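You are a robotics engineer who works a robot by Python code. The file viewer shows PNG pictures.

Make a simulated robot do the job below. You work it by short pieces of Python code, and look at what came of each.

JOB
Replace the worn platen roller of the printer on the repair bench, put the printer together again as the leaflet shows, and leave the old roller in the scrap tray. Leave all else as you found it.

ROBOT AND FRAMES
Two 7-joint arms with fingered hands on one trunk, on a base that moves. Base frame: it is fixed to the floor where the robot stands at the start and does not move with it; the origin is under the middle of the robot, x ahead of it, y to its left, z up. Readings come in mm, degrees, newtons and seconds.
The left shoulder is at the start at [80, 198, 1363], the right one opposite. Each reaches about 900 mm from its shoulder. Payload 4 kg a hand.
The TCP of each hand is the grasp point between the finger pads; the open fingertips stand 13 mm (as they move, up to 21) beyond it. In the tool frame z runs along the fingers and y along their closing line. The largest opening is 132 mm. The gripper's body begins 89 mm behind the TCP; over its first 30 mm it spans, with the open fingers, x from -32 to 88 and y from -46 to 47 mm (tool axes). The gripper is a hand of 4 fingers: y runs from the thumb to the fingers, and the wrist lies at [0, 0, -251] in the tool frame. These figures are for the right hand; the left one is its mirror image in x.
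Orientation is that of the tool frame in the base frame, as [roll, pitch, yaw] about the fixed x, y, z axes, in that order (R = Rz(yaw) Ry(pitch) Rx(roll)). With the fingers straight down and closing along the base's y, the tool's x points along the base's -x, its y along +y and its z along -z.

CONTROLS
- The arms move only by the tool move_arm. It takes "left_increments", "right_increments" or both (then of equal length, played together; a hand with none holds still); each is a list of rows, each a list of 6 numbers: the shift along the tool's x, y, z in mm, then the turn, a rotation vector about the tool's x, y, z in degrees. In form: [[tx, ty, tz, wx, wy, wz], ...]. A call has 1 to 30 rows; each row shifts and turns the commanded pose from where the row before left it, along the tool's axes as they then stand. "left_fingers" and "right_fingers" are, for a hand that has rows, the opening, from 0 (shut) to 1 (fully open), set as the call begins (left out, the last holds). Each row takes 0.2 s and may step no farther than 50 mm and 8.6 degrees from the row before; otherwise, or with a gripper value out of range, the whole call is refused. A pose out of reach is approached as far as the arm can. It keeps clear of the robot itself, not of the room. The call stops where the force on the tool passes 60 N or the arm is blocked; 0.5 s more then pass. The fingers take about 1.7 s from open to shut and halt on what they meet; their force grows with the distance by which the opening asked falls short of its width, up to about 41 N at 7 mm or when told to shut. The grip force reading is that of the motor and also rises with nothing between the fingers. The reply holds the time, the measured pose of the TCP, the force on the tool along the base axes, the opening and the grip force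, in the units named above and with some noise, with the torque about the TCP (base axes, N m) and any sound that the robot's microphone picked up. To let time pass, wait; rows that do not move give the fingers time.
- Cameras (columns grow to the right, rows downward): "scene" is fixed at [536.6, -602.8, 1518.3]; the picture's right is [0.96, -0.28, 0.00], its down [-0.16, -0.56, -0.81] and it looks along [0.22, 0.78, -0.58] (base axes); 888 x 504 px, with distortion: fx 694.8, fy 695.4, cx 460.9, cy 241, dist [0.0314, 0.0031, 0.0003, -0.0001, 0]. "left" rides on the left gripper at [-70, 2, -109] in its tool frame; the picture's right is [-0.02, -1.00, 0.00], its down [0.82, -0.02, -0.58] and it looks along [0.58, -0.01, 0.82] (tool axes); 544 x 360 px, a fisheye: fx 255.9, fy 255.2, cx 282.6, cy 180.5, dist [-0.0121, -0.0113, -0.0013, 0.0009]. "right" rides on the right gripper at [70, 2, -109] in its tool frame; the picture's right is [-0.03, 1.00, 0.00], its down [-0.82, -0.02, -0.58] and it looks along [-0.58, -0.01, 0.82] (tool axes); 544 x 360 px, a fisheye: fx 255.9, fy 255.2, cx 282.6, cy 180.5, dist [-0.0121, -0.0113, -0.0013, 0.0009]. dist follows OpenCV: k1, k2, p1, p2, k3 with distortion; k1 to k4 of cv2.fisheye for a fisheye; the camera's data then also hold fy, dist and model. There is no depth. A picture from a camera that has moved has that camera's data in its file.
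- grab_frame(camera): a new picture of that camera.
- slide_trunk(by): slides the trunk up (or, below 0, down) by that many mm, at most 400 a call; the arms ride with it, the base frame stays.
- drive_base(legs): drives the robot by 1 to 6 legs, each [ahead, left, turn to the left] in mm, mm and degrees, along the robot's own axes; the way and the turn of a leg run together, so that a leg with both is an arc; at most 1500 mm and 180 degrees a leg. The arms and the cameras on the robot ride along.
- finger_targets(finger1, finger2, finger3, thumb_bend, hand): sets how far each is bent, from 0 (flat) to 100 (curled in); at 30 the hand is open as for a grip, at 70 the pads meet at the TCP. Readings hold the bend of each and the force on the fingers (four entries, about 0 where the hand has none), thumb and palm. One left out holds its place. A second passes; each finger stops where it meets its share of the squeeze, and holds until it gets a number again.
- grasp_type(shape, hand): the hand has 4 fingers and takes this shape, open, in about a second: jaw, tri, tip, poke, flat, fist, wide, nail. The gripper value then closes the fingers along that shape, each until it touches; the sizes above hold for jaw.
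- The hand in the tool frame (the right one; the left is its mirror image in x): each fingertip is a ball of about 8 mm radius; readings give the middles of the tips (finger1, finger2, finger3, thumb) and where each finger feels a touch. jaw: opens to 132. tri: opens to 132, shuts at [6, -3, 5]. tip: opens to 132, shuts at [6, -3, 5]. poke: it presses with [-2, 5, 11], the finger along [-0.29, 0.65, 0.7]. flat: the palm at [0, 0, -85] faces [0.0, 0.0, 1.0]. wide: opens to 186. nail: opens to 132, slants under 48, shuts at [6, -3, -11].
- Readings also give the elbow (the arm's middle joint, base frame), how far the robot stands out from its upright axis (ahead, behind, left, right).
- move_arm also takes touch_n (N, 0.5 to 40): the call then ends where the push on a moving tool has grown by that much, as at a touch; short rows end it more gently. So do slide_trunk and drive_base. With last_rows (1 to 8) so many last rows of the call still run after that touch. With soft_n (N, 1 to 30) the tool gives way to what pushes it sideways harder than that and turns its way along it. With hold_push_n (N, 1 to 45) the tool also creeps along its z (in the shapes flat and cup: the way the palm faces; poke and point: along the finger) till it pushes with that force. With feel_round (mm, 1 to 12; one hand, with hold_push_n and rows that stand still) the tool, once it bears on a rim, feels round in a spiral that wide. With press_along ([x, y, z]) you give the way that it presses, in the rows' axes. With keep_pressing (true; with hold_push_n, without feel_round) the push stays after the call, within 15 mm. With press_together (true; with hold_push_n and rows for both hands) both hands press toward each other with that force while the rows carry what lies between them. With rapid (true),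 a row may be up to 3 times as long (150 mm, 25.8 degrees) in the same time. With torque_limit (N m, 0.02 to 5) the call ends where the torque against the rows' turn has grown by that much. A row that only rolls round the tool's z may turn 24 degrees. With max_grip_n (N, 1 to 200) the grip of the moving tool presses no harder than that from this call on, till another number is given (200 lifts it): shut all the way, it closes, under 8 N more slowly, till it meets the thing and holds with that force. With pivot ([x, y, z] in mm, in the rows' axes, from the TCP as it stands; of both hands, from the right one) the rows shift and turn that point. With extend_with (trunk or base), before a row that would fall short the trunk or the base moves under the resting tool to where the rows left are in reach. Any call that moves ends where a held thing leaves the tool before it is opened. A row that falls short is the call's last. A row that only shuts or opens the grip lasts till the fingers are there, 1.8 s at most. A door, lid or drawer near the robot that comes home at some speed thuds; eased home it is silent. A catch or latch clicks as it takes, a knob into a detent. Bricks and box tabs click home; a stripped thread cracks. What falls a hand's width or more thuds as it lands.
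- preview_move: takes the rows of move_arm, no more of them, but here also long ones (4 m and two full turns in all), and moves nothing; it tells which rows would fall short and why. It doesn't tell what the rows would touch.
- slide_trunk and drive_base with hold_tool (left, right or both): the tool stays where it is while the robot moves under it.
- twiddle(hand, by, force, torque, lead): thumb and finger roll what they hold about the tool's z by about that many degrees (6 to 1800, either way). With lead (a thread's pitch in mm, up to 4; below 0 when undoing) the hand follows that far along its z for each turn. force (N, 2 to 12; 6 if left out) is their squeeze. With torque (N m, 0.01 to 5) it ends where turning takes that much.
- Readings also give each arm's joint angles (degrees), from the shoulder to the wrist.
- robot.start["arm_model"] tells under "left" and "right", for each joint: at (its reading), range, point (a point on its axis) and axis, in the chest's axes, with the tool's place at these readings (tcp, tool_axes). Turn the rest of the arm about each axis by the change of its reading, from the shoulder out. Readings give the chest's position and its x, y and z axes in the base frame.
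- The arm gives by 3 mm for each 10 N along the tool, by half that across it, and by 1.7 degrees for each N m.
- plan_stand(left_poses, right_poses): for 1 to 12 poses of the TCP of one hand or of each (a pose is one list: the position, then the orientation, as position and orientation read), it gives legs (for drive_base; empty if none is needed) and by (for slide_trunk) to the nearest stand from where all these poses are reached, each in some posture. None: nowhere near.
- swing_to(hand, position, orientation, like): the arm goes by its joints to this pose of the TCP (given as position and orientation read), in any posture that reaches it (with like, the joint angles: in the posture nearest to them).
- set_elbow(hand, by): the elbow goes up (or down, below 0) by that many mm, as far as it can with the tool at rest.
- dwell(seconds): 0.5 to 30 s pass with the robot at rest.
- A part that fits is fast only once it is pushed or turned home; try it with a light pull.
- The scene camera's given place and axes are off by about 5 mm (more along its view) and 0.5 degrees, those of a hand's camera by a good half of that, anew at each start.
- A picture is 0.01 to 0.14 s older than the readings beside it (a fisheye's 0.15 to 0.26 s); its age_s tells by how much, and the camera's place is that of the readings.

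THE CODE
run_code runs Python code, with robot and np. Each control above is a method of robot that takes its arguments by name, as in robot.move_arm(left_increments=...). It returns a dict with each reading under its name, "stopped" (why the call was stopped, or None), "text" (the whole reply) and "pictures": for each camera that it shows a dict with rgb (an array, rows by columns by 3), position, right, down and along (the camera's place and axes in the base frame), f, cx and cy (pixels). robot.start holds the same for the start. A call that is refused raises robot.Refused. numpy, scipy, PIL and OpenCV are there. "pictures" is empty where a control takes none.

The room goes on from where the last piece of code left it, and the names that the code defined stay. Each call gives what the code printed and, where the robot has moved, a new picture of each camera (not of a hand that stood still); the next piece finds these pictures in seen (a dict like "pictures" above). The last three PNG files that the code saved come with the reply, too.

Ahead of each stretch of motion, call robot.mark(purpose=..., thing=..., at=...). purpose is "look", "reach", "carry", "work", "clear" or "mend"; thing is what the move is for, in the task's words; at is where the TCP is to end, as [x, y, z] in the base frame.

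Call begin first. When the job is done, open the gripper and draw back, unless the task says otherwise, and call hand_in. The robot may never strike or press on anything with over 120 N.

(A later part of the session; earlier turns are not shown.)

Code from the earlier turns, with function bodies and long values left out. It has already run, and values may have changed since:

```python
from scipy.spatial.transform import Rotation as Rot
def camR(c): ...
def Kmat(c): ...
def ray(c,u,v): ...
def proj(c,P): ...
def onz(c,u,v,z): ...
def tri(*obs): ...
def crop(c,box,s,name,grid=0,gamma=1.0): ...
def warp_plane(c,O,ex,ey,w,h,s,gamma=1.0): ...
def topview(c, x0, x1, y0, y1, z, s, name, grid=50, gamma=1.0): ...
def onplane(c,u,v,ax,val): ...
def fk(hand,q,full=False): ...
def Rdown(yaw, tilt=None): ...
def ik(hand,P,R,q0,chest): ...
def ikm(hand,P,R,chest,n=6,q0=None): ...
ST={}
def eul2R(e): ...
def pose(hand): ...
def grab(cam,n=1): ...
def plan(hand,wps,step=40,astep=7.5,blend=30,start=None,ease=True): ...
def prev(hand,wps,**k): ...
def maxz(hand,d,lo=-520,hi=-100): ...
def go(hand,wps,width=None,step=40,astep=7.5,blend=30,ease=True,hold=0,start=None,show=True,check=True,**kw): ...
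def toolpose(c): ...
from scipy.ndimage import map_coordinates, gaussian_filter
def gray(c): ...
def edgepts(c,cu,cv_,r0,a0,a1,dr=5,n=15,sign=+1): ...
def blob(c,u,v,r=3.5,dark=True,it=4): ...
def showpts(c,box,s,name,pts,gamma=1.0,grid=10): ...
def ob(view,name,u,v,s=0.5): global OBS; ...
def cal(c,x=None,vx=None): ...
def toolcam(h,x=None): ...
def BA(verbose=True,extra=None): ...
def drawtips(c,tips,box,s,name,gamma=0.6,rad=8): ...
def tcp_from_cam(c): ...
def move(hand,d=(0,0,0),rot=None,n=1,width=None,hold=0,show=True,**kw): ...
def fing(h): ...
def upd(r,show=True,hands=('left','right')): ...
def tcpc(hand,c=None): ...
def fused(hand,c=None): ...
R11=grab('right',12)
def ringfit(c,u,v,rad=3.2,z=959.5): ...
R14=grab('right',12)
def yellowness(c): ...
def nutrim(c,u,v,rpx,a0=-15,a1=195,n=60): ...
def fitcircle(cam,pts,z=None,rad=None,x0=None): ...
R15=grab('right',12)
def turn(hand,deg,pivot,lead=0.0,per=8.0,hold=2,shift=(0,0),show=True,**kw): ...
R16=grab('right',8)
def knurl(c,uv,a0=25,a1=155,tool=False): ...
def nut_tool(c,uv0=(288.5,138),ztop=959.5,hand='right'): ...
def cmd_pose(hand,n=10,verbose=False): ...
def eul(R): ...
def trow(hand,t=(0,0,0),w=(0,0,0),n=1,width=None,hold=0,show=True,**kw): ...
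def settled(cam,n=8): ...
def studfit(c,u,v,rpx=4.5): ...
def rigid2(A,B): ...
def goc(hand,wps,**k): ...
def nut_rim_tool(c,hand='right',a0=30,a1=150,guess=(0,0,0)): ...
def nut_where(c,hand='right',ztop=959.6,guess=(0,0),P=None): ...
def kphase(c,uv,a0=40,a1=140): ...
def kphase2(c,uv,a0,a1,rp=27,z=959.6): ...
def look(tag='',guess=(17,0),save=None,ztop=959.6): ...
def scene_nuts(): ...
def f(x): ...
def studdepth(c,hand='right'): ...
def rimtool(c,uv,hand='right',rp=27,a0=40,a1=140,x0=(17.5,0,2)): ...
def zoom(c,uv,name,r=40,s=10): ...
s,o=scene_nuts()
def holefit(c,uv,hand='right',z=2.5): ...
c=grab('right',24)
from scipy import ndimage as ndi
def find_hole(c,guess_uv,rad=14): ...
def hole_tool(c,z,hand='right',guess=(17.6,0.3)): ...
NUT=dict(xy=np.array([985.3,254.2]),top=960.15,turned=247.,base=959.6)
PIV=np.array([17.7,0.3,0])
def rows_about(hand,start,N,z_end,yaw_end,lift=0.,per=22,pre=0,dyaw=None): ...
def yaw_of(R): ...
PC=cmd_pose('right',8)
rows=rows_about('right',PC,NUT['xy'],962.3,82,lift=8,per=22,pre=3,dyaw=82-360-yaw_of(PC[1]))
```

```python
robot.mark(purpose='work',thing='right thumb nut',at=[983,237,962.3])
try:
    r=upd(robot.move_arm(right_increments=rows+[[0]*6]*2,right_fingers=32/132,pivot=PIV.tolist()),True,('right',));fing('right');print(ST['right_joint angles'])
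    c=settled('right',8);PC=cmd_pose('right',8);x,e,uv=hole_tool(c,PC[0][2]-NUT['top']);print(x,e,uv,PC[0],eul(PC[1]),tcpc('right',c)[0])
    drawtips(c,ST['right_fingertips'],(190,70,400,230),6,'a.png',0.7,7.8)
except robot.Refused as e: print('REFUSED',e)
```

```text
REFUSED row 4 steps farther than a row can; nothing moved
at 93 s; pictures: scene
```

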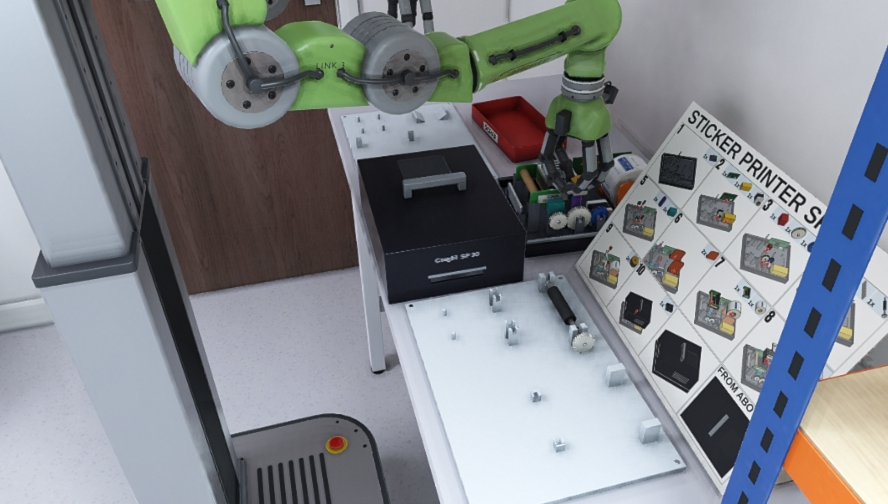

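```python
def rows_return(start,N,z_end,yaw_end,dyaw,lift=8.,per=22,pre=2):
    P,R=start;p0=P+R@PIV;p1=np.array([N[0],N[1],z_end]);sg=np.sign(dyaw)
    Rz=lambda a:Rot.from_euler('z',a,degrees=True).as_matrix()
    mid=abs(dyaw)-2*(4+8.3);n=int(np.ceil(mid/per))+1;w=np.ones(n);w[0]=w[-1]=.65;w=w/w.sum()*mid
    rows=[[0]*6]*pre;pc,Rc=p0,R
    def add(p,Rk):
        nonlocal pc,Rc
        rows.append(np.r_[Rc.T@(p-pc),np.degrees(Rot.from_matrix(Rc.T@Rk).as_rotvec())].round(4).tolist());pc,Rc=p,Rk
    y0=yaw_of(R)
    add(p0+[0,0,lift*.45],Rz(sg*4)@R);add(np.array([p1[0],p1[1],p1[2]+lift]),Rdown(y0+sg*12.3))
    for k in w:
        rows.append([0,0,0,0,0,float(-sg*k)]);Rc=Rc@Rot.from_rotvec([0,0,np.radians(-sg*k)]).as_matrix()
    add(p1+[0,0,lift*.4],Rdown(yaw_end-sg*4));add(p1,Rdown(yaw_end))
    return rows
PC=cmd_pose('right',8)
rows=rows_return(PC,NUT['xy'],962.3,82,82-360-yaw_of(PC[1]),pre=3)
print(np.round(rows,2))
try:
    r=upd(robot.move_arm(right_increments=rows+[[0]*6]*2,right_fingers=34/132,pivot=PIV.tolist()),True,('right',));fing('right');print(ST['right_joint angles'])
    c=settled('right',8);PC=cmd_pose('right',8);x,e,uv=hole_tool(c,PC[0][2]-NUT['top']);print(x,e,uv,PC[0],eul(PC[1]),tcpc('right',c)[0])
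    drawtips(c,ST['right_fingertips'],(190,70,400,230),6,'a.png',0.7,7.8)
except robot.Refused as e: print('REFUSED',e)
```

```text
[[ 0.   0.   0.   0.   0.   0. ]
 [ 0.   0.   0.   0.   0.   0. ]
 [ 0.   0.   0.   0.   0.   0. ]
 [-0.  -0.  -3.6  0.   0.   4. ]
 [-0.2  0.5 -4.4 -0.   0.   8.3]
 [ 0.   0.   0.   0.   0.  13.9]
 [ 0.   0.   0.   0.   0.  21.4]
 [ 0.   0.   0.   0.   0.  21.4]
 [ 0.   0.   0.   0.   0.  21.4]
 [ 0.   0.   0.   0.   0.  21.4]
 [ 0.   0.   0.   0.   0.  21.4]
 [ 0.   0.   0.   0.   0.  21.4]
 [ 0.   0.   0.   0.   0.  21.4]
 [ 0.   0.   0.   0.   0.  21.4]
 [ 0.   0.   0.   0.   0.  21.4]
 [ 0.   0.   0.   0.   0.  21.4]
 [ 0.   0.   0.   0.   0.  21.4]
 [ 0.   0.   0.   0.   0.  21.4]
 [ 0.   0.   0.   0.   0.  13.9]
 [ 0.  -0.   4.8 -0.   0.   8.3]
 [ 0.  -0.   3.2 -0.  -0.   4. ]]
REFUSED row 6 steps farther than a row can; nothing moved
at 93 s; pictures: scene
```

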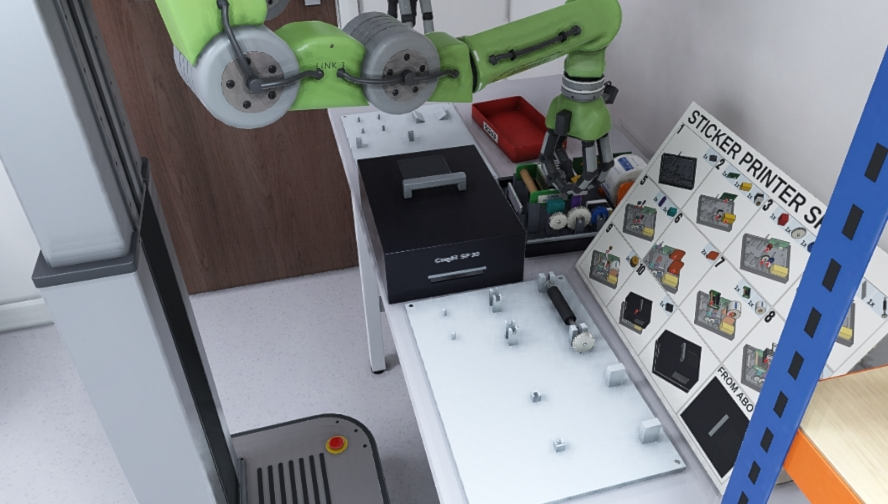

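```python
rows=rows_about('right',PC,NUT['xy'],962.3,82,lift=10,per=17,pre=3,dyaw=82-360-yaw_of(PC[1]))
r=upd(robot.move_arm(right_increments=rows+[[0]*6]*2,right_fingers=35/132,pivot=PIV.tolist(),rapid=True),True,('right',));fing('right');print(ST['right_joint angles'])
c=settled('right',8);PC=cmd_pose('right',8);x,e,uv=hole_tool(c,PC[0][2]-NUT['top']);print(x,e,uv,PC[0],eul(PC[1]),tcpc('right',c)[0])
drawtips(c,ST['right_fingertips'],(190,70,400,230),6,'a.png',0.7,7.8)
s,o=scene_nuts();print(o)
```

```text
t 99.0 stopped: None
right [981.8, 236.7, 961.3] [-179.9, 0.0, 81.8] F [-0.7, 0.8, 0.7] M [0.01, -0.01, 0.01] w 34.4 g 0.0 [-0.35, 0.13, 0.03]
{'width': 34.4, 'grip_force': 0.0, 'bend': [59.0, 59.0, 60.0, 60.0], 'finger forces': [0.0, 0.0, 0.0, 0.0, 0.0, 0.0], 'fingertips': [[18.6, 26.1, 6.4], [-18.0, 25.5, 5.1], [-17.5, -25.7, 3.9], [18.5, -25.4, 5.6]], 'mean force': [-0.35, 0.13, 0.03]}
[-14.9, 24.1, 17.0, 64.5, 130.8, 133.6, 153.8]
[16.1  0.8  3.3] 0.045657460526554616 [290.  142.3] [982.4 237.2 962.3] [179.95, -0.01, 82.06] [981.5 236.8 960.2]
[array([987.3, 374.3, 959.5])]
at 99 s; pictures: scene, right, a.png
```

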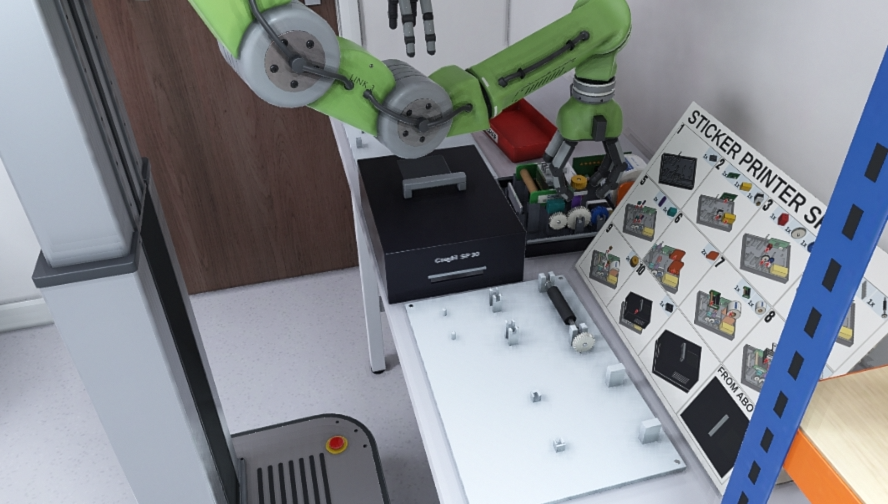

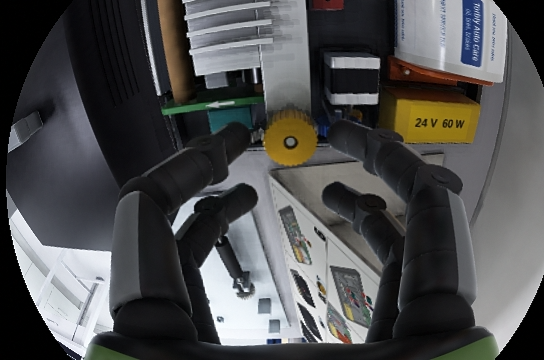

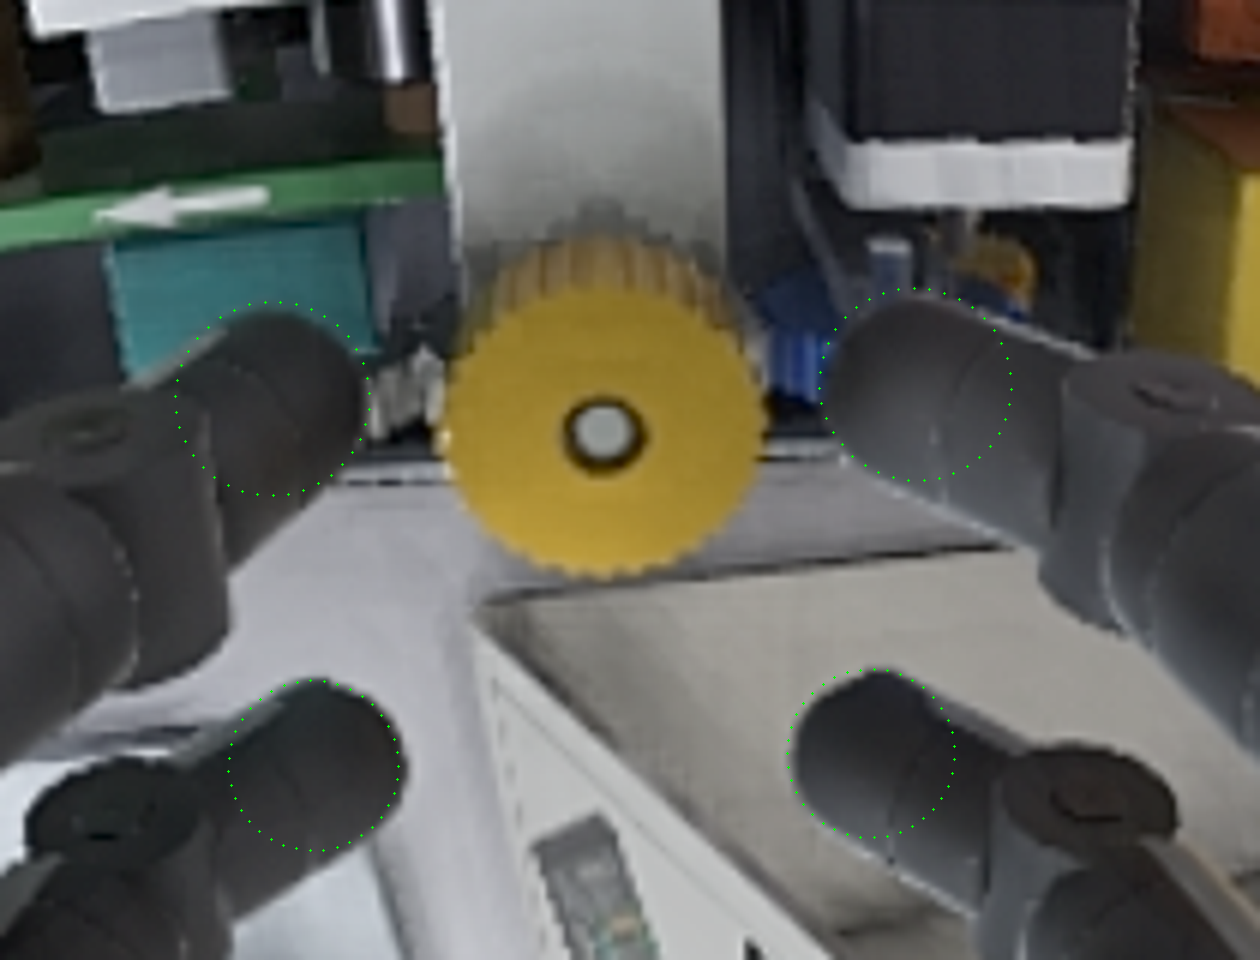

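```python
def stroke(deg,lead=0.8,extra=0.0,per=11.5,piv=None,**kw):
    n=int(np.ceil(abs(deg)/per));w=np.ones(n+1);w[0]=w[-1]=.5;w/=w.sum()
    rows=[[0,0,float(lead*deg*k/360.),0,0,float(deg*k)] for k in w]
    rows[-1][2]+=extra/2;rows[-2][2]+=extra/2
    rows+=[[0]*6]*min(2,30-len(rows))
    return upd(robot.move_arm(right_increments=rows,pivot=(PIV if piv is None else np.array(piv)).tolist(),rapid=per>8.5,**kw),True,('right',))
def nutlook(tag='',save=None):
    c=settled('right',8);PC=cmd_pose('right',8);T=tcpc('right',c);z=(PC[0][2]+T[0][2]+0.5)/2-NUT['top']
    x,e,uv=hole_tool(c,z);rim=rimtool(c,uv)
    F=np.array(ST.get('right_mean force',ST['right_wrist_force']))
    Mz=ST['right_moment'][2]-np.cross(PC[1]@np.array([x[0],x[1],0])/1000,ST['right_wrist_force'])[2]
    try: dep=holefit(c,uv,z=z)[1]
    except Exception: dep=None
    print(tag,'hole',x.round(2).tolist(),'z',round(z,1),'rim',None if rim is None else rim.round(1).tolist(),'depth',dep,'| cmdN',(PC[0]+PC[1]@[x[0],x[1],0]).round(1).tolist(),'measN',(T[0]+T[1]@[x[0],x[1],0]).round(1).tolist(),'F',F.round(1).tolist(),'Mz',round(Mz,3),'ff',ST['right_finger forces'])
    if save: drawtips(c,ST['right_fingertips'],(220,85,360,195),8,save,0.7,7.8)
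    return c,x,PC
r=trow('right',(-1.0,0.4,0),width=0,hold=5,max_grip_n=16);c,x,PC=nutlook('grip')
r=stroke(-310,extra=-0.6,piv=[x[0],x[1],0]);NUT['turned']+=310;NUT['top']=NUT['base']+NUT['turned']/360*0.8
c,x,PC=nutlook('end','a.png')
```

```text
t 100.7 stopped: None
right [982.2, 236.5, 960.8] [-179.9, -0.2, 81.9] F [-0.5, 0.2, 0.2] M [0.0, 0.03, 0.03] w 13.7 g 14.9 [-0.01, -0.02, 0.2]
grip hole [17.95, -0.09, 3.24] z 1.2 rim [18.6, -0.1, 0.3] depth 1.09 | cmdN [985.0, 253.9, 962.1] measN [984.0, 253.8, 960.1] F [-0.0, -0.0, 0.2] Mz 0.021 ff [0.8, 0.0, 0.1, 0.0, 1.5, 0.0]
t 106.8 stopped: None
right [968.8, 242.9, 962.0] [179.8, 0.2, 32.3] F [-3.0, 1.3, 0.3] M [0.02, 0.0, 0.01] w 13.5 g 15.5 [-2.51, 1.34, 0.2]
end hole [17.12, -0.48, 3.28] z 1.5 rim [14.5, -0.5, 5.6] depth 1.81 | cmdN [984.2, 253.9, 962.8] measN [984.5, 252.7, 961.4] F [-2.5, 1.3, 0.2] Mz -0.037 ff [13.6, 0.0, 0.0, 0.0, 16.4, 0.1]
at 107 s; pictures: scene, right, a.png
```

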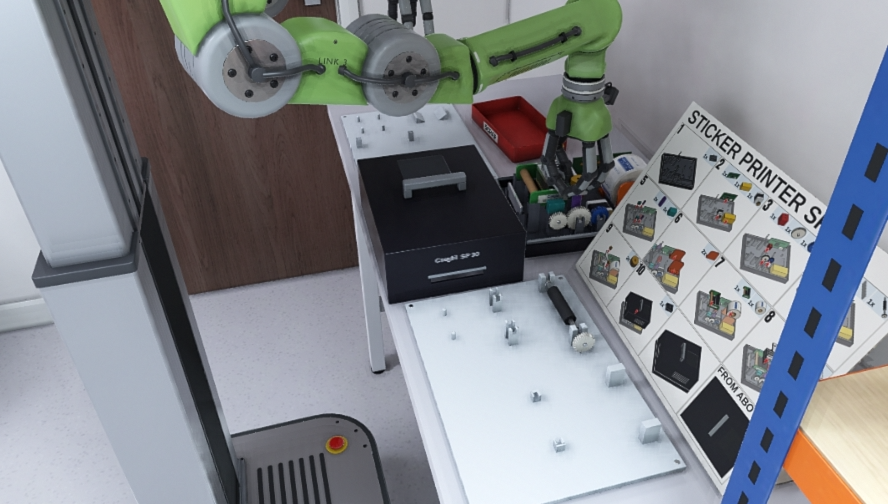

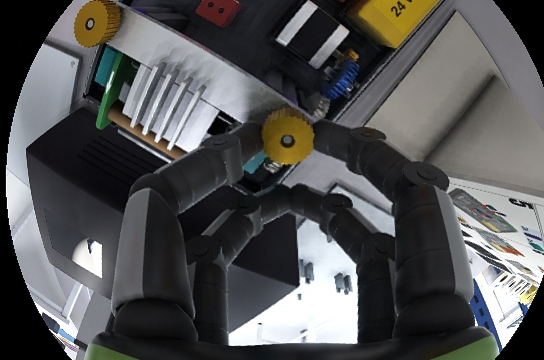

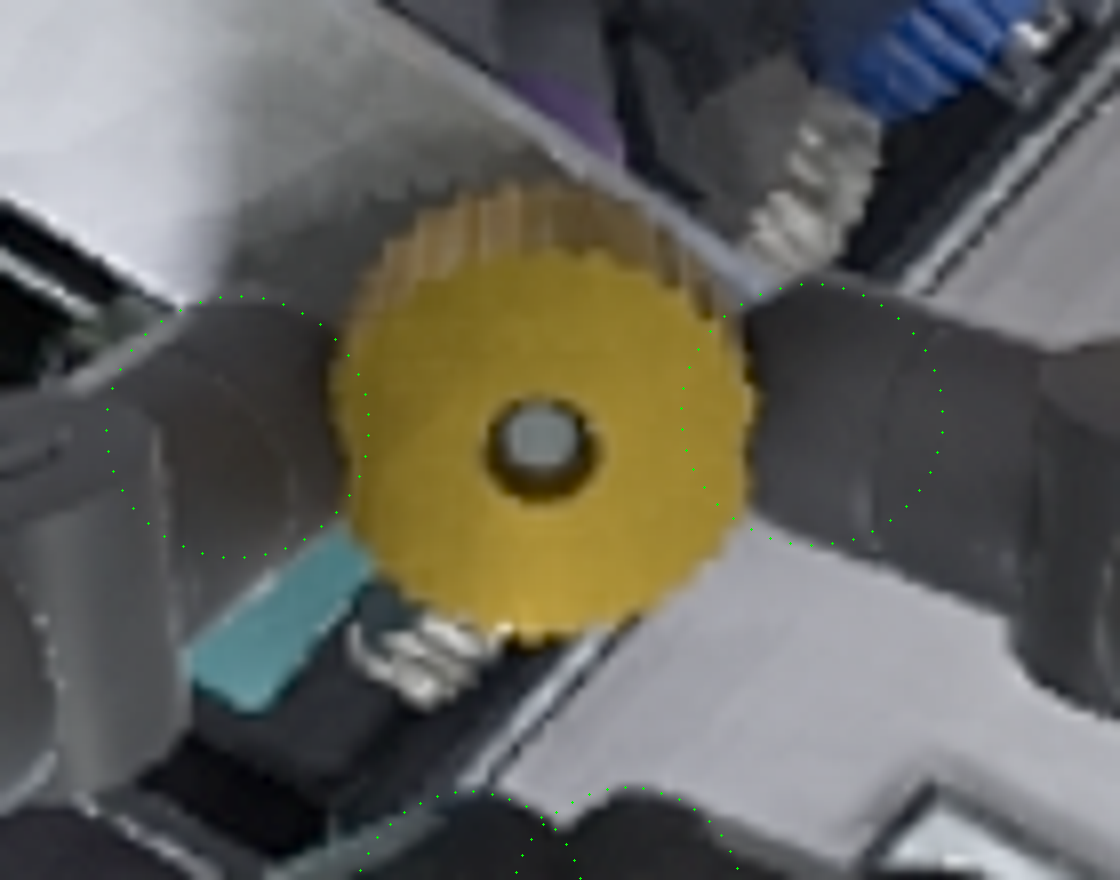

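```python
def regrip(yaw0=82,dyaw=None,zoff=1.2,zmin=962.2,lift=None,undo=True,grip=16,tol=2.5):
    PC=cmd_pose('right',8);z=max(zmin,NUT['top']+zoff)
    y=yaw_of(PC[1])
    if dyaw is None: dyaw=-((y-yaw0)%360) if undo else ((yaw0-y)%360)
    if lift is None: lift=max(3,972-z)
    rows=rows_about('right',PC,NUT['xy'],z,yaw0,lift=lift,per=17,pre=3,dyaw=dyaw)
    r=upd(robot.move_arm(right_increments=rows+[[0]*6]*2,right_fingers=35/132,pivot=PIV.tolist(),rapid=True),False)
    assert not r['stopped'],r['stopped']
    c,x,PC=nutlook(' open')
    d=np.array([x[0]-PIV[0],x[1]-PIV[1],0]);assert np.linalg.norm(d)<tol+1.5 and abs(x[2]-3.25)<.35,d
    if np.linalg.norm(d)<0.5: d*=0
    r=trow('right',0.8*d,width=0,hold=7,max_grip_n=grip,show=False);assert not r['stopped'],r['stopped']
    c,x,PC=nutlook(' grip');assert abs(x[0]-17.8)<2.2,x
    return x
def undo_stroke(x,deg=310,pull=2.2):
    r=stroke(-deg,extra=-pull,piv=[x[0],x[1],0]);assert not r['stopped'],r['stopped']
    NUT['turned']+=deg;NUT['top']=NUT['base']+NUT['turned']/360*0.8
    c,x,PC=nutlook(' end %d'%NUT['turned'],'a.png')
    return ST['right_mean force'][2]
r=trow('right',(0,0,-2.0),hold=3);Fz=ST['right_mean force'][2]
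NUT['xy']=np.array([984.8,253.9])
if Fz<-1.5:
    x=regrip();Fz=undo_stroke(x)
```

```text
t 107.7 stopped: None
right [969.8, 243.4, 963.8] [179.8, 0.5, 32.1] F [-2.1, 0.0, -8.4] M [-0.16, 0.15, 0.04] w 13.0 g 15.9 [-2.05, 0.76, -7.53]
 open hole [18.91, -0.5, 3.22] z 2.1 rim [19.6, -0.4, 1.8] depth 1.84 | cmdN [984.5, 254.7, 962.9] measN [984.4, 252.9, 962.6] F [-0.1, 0.1, -0.1] Mz -0.023 ff [0.0, 0.0, 0.1, 0.1, 0.1, 0.0]
 grip hole [16.48, 0.93, 3.27] z 1.8 rim [16.8, 0.9, 1.3] depth 1.73 | cmdN [985.2, 253.2, 962.9] measN [985.6, 252.5, 961.8] F [-0.4, 0.1, 0.0] Mz 0.038 ff [13.7, 0.1, 0.0, 0.0, 14.7, 0.1]
t 124.0 stopped: None
right [970.0, 246.1, 962.6] [-179.8, 0.0, 32.3] F [-1.6, 2.3, -2.1] M [-0.04, 0.01, 0.04] w 12.0 g 15.9 [-2.05, 1.82, -2.34]
 end 867 hole [15.82, 0.58, 3.32] z 2.7 rim [14.3, 0.6, 4.9] depth 3.1 | cmdN [984.3, 253.2, 965.0] measN [983.5, 253.2, 963.0] F [-2.0, 1.8, -2.3] Mz -0.004 ff [13.7, 0.0, 0.0, 0.1, 16.1, 0.0]
at 124 s; pictures: scene, left, a.png
```

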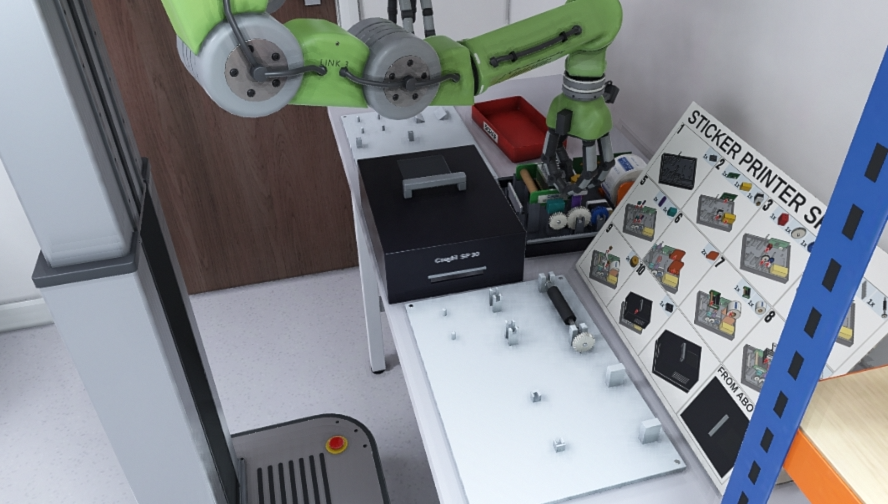

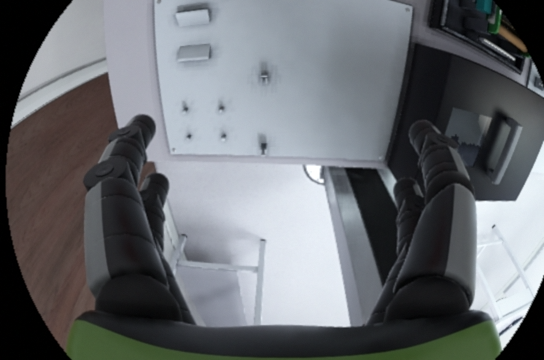

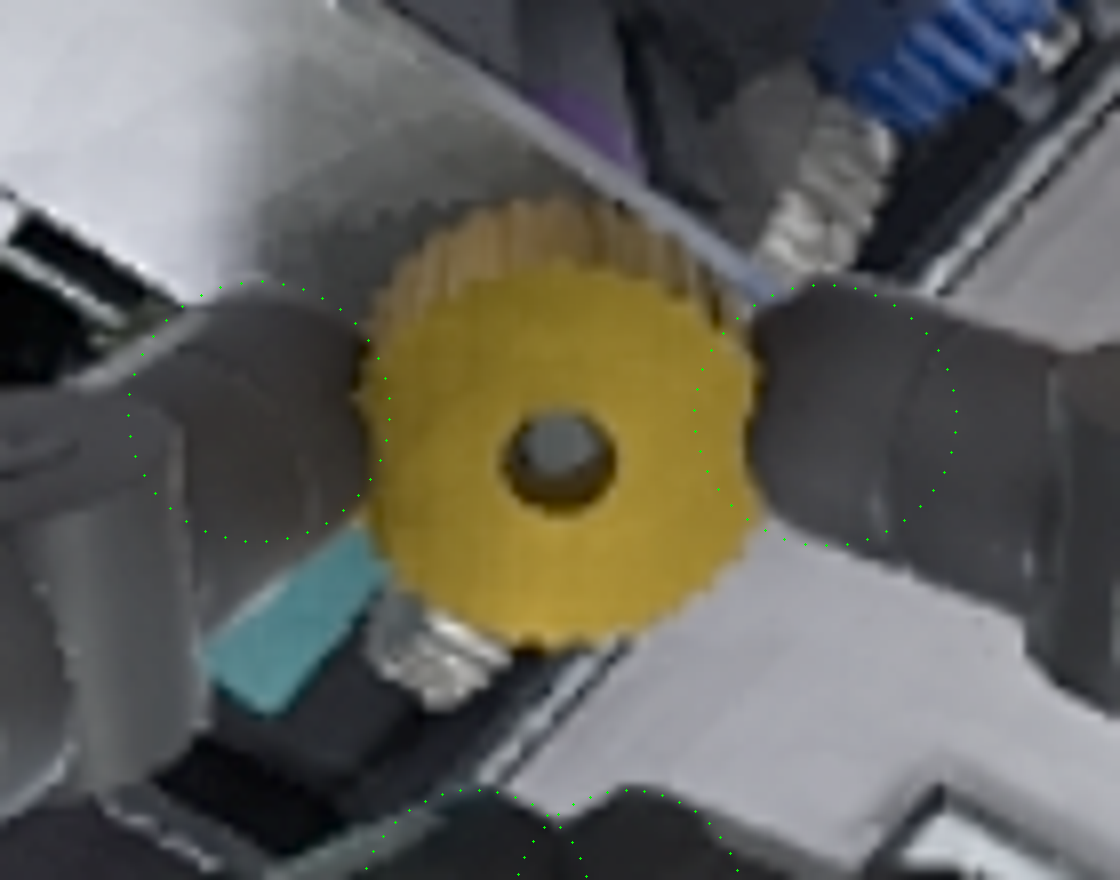

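```python
r=trow('right',(0,0,-1.5),hold=3);c,x,PC=nutlook('pull','a.png');fing('right')
```

```text
t 124.9 stopped: None
right [970.1, 246.4, 963.5] [-179.8, 0.2, 32.0] F [-1.3, 2.5, -5.2] M [-0.05, 0.1, -0.01] w 12.0 g 15.4 [-1.22, 1.62, -5.74]
pull hole [15.3, 0.6, 3.33] z 4.4 rim [14.0, 0.6, 6.2] depth 3.19 | cmdN [983.9, 252.9, 966.6] measN [983.7, 253.7, 964.7] F [-1.2, 1.6, -5.7] Mz -0.053 ff [13.3, 0.0, 0.0, 0.0, 15.7, 0.0]
{'width': 12.0, 'grip_force': 15.4, 'bend': [65.0, 71.0, 72.0, 64.0], 'finger forces': [13.3, 0.0, 0.0, 0.0, 15.7, 0.0], 'fingertips': [[17.7, 16.4, 4.9], [-18.5, 5.1, 4.2], [-17.9, -5.3, 3.7], [18.2, -17.2, 5.5]], 'touch': [[17.9, 12.4, 4.5], None, None, [18.5, -11.7, 4.6]], 'mean force': [-1.22, 1.62, -5.74]}
at 125 s; pictures: scene, a.png
```

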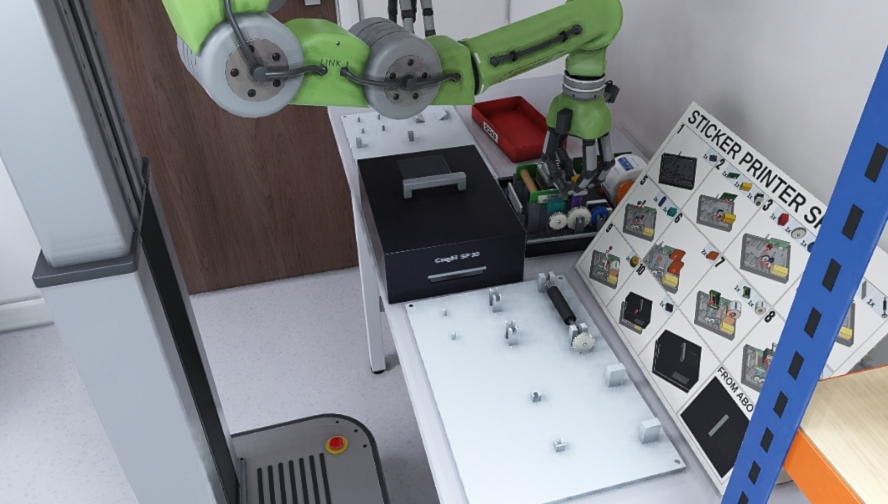

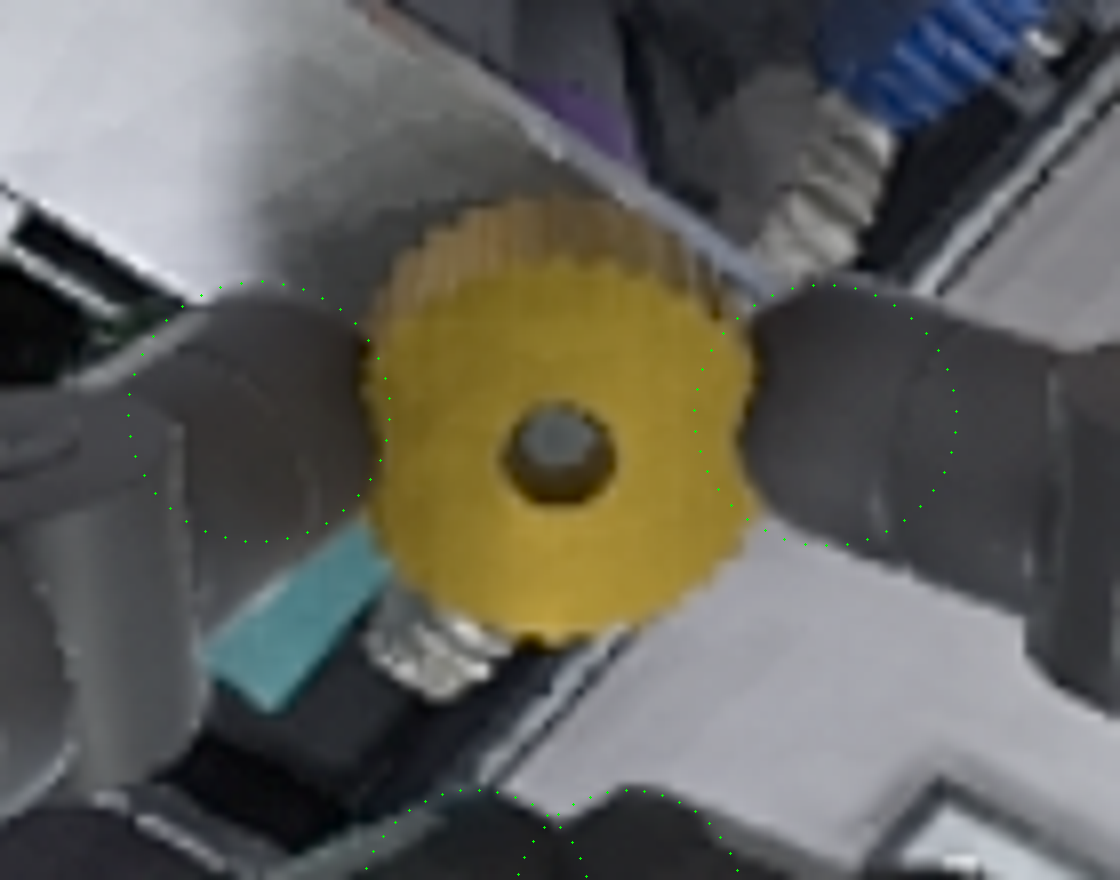

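```python
def quant(rows):
    rows=np.array(rows,float);c=np.round(np.cumsum(rows,0),1);return np.round(np.diff(np.vstack([np.zeros(6),c]),axis=0),1).tolist()
def stroke(deg,lead=0.8,extra=0.0,per=11.5,piv=None,show=False,**kw):
    n=int(np.ceil(abs(deg)/per));w=np.ones(n+1);w[0]=w[-1]=.5;w/=w.sum()
    rows=[[0,0,float(lead*deg*k/360.),0,0,float(deg*k)] for k in w]
    for i in (-1,-2,-3): rows[i][2]+=extra/3
    rows=quant(rows);rows+=[[0]*6]*min(2,30-len(rows))
    return upd(robot.move_arm(right_increments=rows,pivot=(PIV if piv is None else np.array(piv)).tolist(),rapid=per>8.5,**kw),show,('right',))
def regrip(yaw0=82,dyaw=None,zoff=1.0,zmin=962.2,lift=None,undo=True,grip=16):
    PC=cmd_pose('right',8);z=max(zmin,NUT['top']+zoff)
    y=yaw_of(PC[1])
    if dyaw is None: dyaw=-((y-yaw0)%360) if undo else ((yaw0-y)%360)
    if lift is None: lift=max(3,972-z)
    rows=quant(rows_about('right',PC,NUT['xy'],z,yaw0,lift=lift,per=17,pre=3,dyaw=dyaw))
    r=upd(robot.move_arm(right_increments=rows+[[0]*6]*2,right_fingers=35/132,pivot=PIV.tolist(),rapid=True),False)
    assert not r['stopped'],r['stopped']
    c,x,PC=nutlook(' open')
    d=np.array([x[0]-PIV[0],x[1]-PIV[1],0]);assert np.linalg.norm(d)<4 and abs(x[2]-3.25)<.35,d
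    d*=0.4 if np.linalg.norm(d)>1.6 else 0
    r=trow('right',d,width=0,hold=7,max_grip_n=grip,show=False);assert not r['stopped'],r['stopped']
    c,x,PC=nutlook(' grip');assert abs(x[0]-17.6)<2.4,x
    NUT['xy']=0.6*NUT['xy']+0.4*(PC[0]+PC[1]@[x[0],x[1],0])[:2]
    return x
def undo_stroke(x,deg=310,pull=2.2):
    r=stroke(-deg,extra=-pull,piv=[x[0],x[1],0]);assert not r['stopped'],r['stopped']
    NUT['turned']+=deg;NUT['top']=NUT['base']+NUT['turned']/360*0.8
    c,x,PC=nutlook(' end %d'%NUT['turned'],'a.png');print('   t',ST['clock'],[l for l in r['text'].split('\n') if 'heard' in l])
    return ST['right_mean force'][2]
NUT['xy']=np.array([984.8,253.8])
for i in range(3):
    x=regrip();Fz=undo_stroke(x)
    if Fz>-2.0: break
```

```text
open hole [16.79, -0.37, 3.33] z 1.4 rim [16.8, -0.4, 1.5] depth 3.23 | cmdN [984.0, 252.9, 962.5] measN [983.3, 251.8, 963.0] F [0.2, 0.3, 0.5] Mz -0.005 ff [0.1, 0.1, 0.0, 0.1, 0.1, 0.0]
 grip hole [16.93, -0.21, 3.3] z 1.0 rim [16.6, -0.2, 1.5] depth 3.23 | cmdN [984.1, 253.0, 962.4] measN [985.2, 253.0, 962.1] F [0.1, 0.1, 0.0] Mz 0.039 ff [13.7, 0.1, 0.0, 0.0, 13.6, 0.0]
 end 1177 hole [16.03, -0.59, 3.32] z 2.4 rim [14.4, -0.6, 4.7] depth -1.51 | cmdN [983.3, 252.8, 965.4] measN [984.2, 254.0, 963.2] F [0.4, 2.4, -1.4] Mz -0.033 ff [13.2, 0.0, 0.0, 0.1, 15.2, 0.1]
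   t 140.2 []
at 140 s; pictures: scene, right, left, a.png
```

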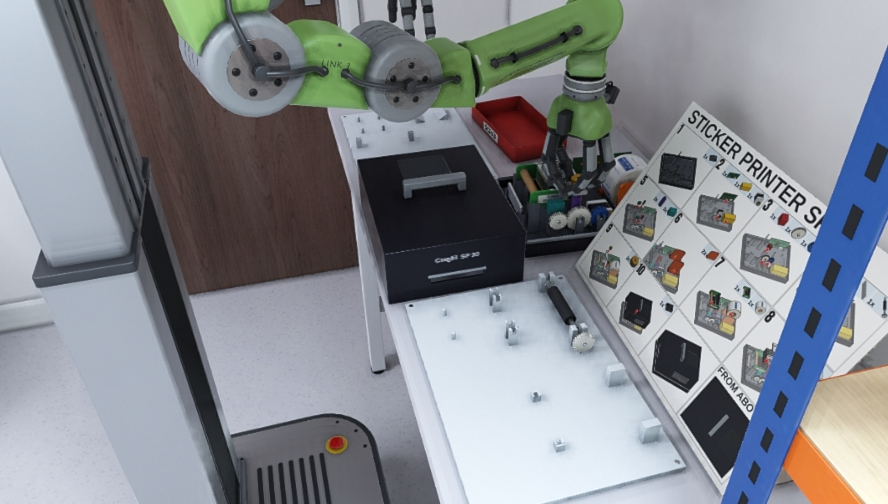

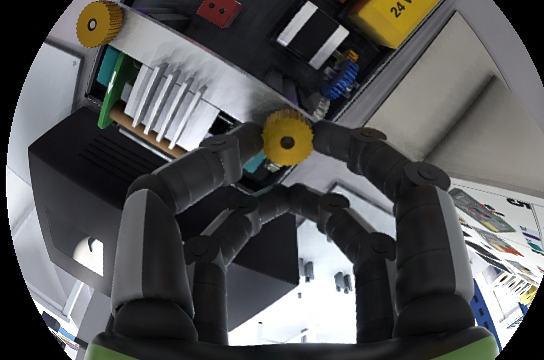

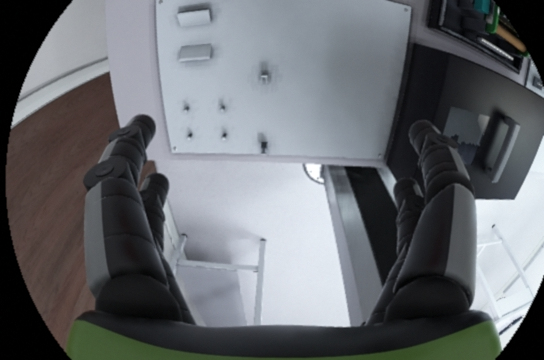

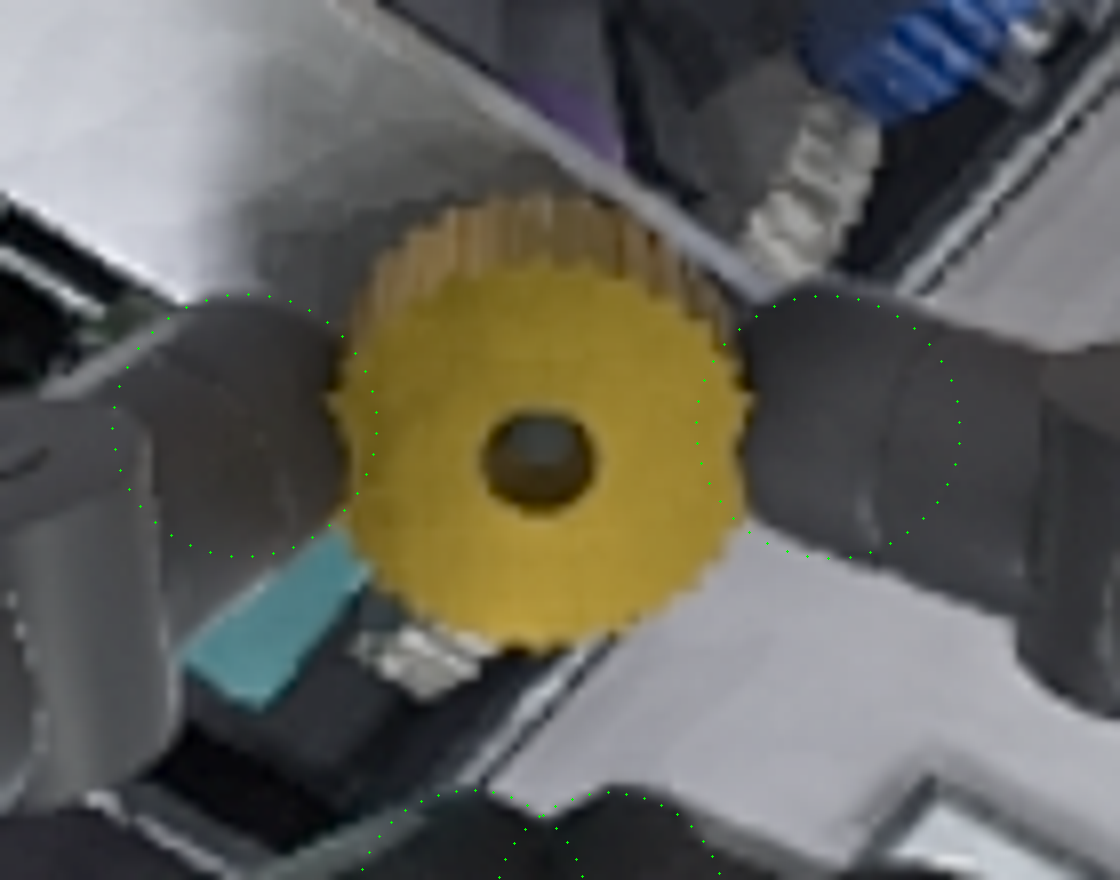

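```python
r=trow('right',(0,0,-2.0),hold=3);c,x,PC=nutlook('pull','a.png')
s=grab('scene',10);crop(s,(540,130,620,210),12,'b.png',10,0.7)
```

```text
t 141.1 stopped: None
right [970.1, 244.0, 965.1] [-180.0, 0.4, 32.1] F [0.4, 1.7, -6.3] M [-0.08, 0.09, 0.01] w 15.0 g 16.0 [0.88, 1.88, -5.61]
pull hole [15.82, -0.62, 3.35] z 3.7 rim [16.3, -0.7, 2.7] depth -2.31 | cmdN [983.1, 252.7, 967.4] measN [982.0, 253.6, 963.7] F [0.9, 1.9, -5.6] Mz -0.009 ff [13.2, 0.0, 0.0, 0.0, 14.0, 0.1]
at 141 s; pictures: scene, a.png, b.png
```

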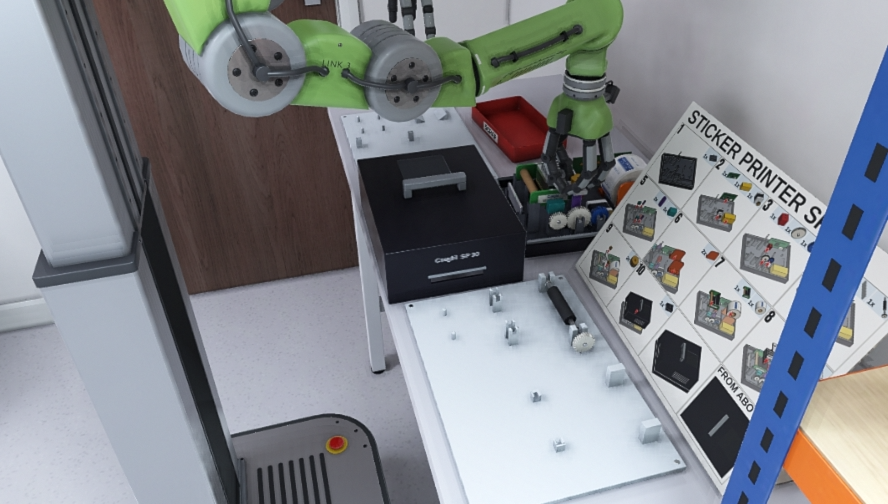

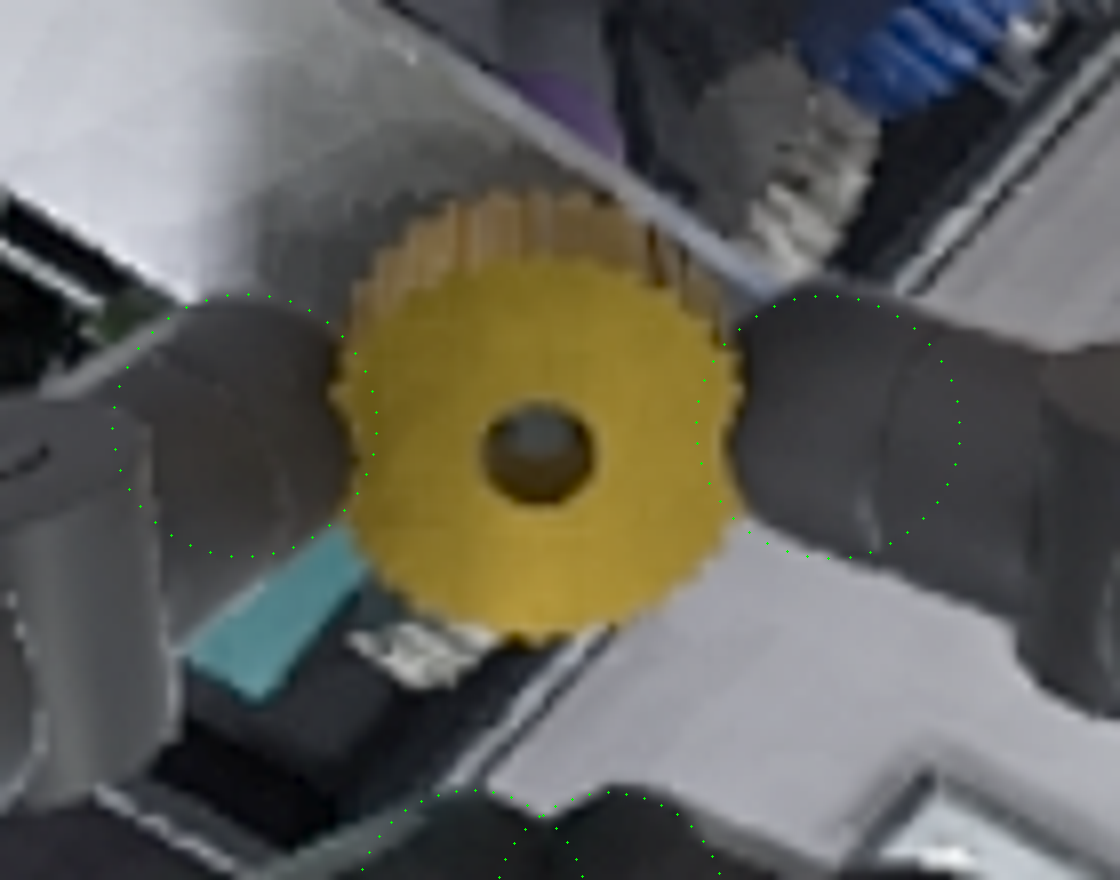

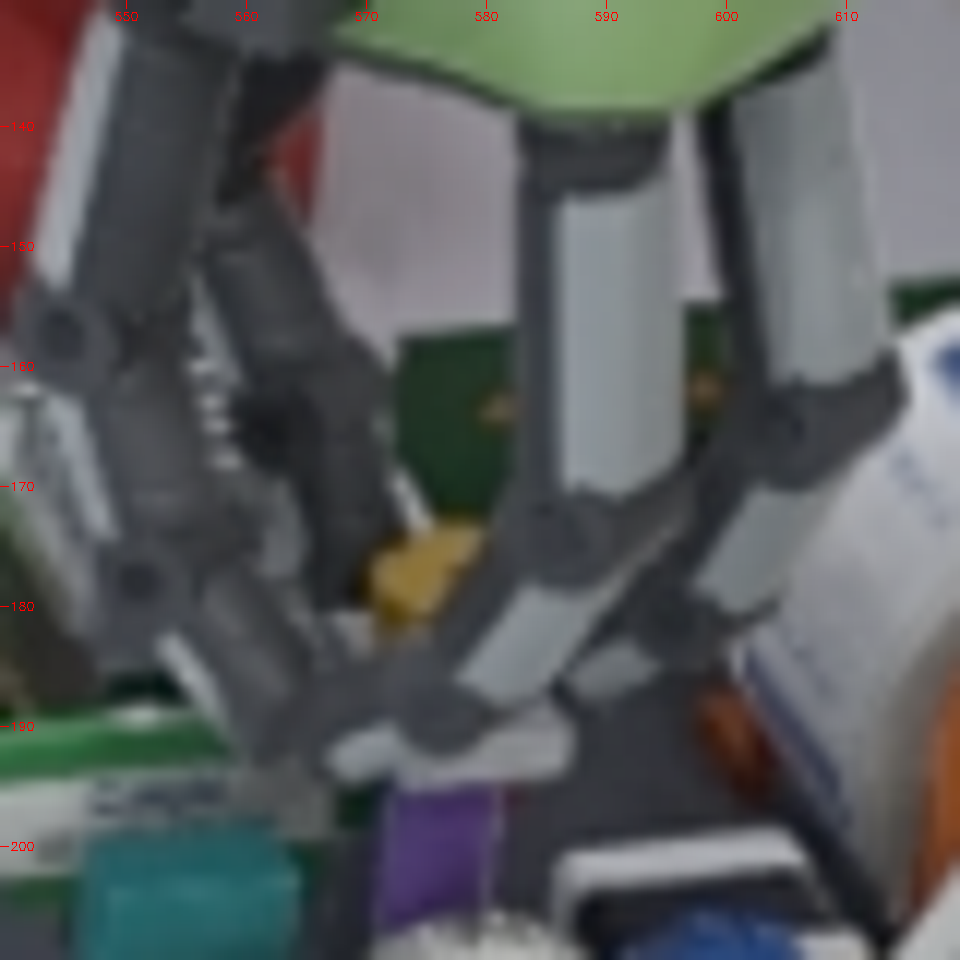

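```python
PITCH=1.0
def undo_stroke(x,deg=310,pull=3.3):
    r=stroke(-deg,lead=PITCH,extra=-pull,piv=[x[0],x[1],0]);assert not r['stopped'],r['stopped']
    NUT['turned']+=deg;NUT['top']=NUT['base']+NUT['turned']/360*PITCH
    c,x,PC=nutlook(' end %d'%NUT['turned'],'a.png');print('   t',ST['clock'],[l for l in r['text'].split('\n') if 'heard' in l],'cmdz',PC[0][2].round(1),'measz',ST['right_position'][2])
    return ST['right_mean force'][2]
NUT['top']=NUT['base']+NUT['turned']/360*PITCH
for i in range(3):
    x=regrip(zoff=0.6);Fz=undo_stroke(x)
    if Fz>-2.0: break
```

```text
open hole [17.56, 1.14, 3.3] z 0.4 rim [17.0, 1.2, 1.3] depth -0.75 | cmdN [985.2, 253.2, 963.3] measN [985.1, 252.5, 962.7] F [0.0, 0.2, -0.2] Mz -0.01 ff [0.0, 0.1, 0.1, 0.0, 0.1, 0.0]
 grip hole [18.41, 0.89, 3.28] z 0.3 rim [18.7, 0.9, -0.1] depth -1.13 | cmdN [985.0, 254.1, 963.3] measN [985.0, 252.9, 962.4] F [0.2, -0.3, 0.1] Mz -0.005 ff [8.3, 0.1, 0.0, 0.0, 7.9, 0.1]
 end 1487 hole [16.54, 1.12, 3.35] z 4.2 rim [15.3, 1.1, 5.1] depth -0.09 | cmdN [983.6, 253.1, 967.7] measN [983.1, 252.2, 967.7] F [-1.2, -0.5, -0.7] Mz 0.006 ff [13.9, 0.0, 0.0, 0.1, 14.3, 0.0]
   t 157.2 [] cmdz 967.7 measz 968.3
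at 157 s; pictures: scene, right, left, a.png
```

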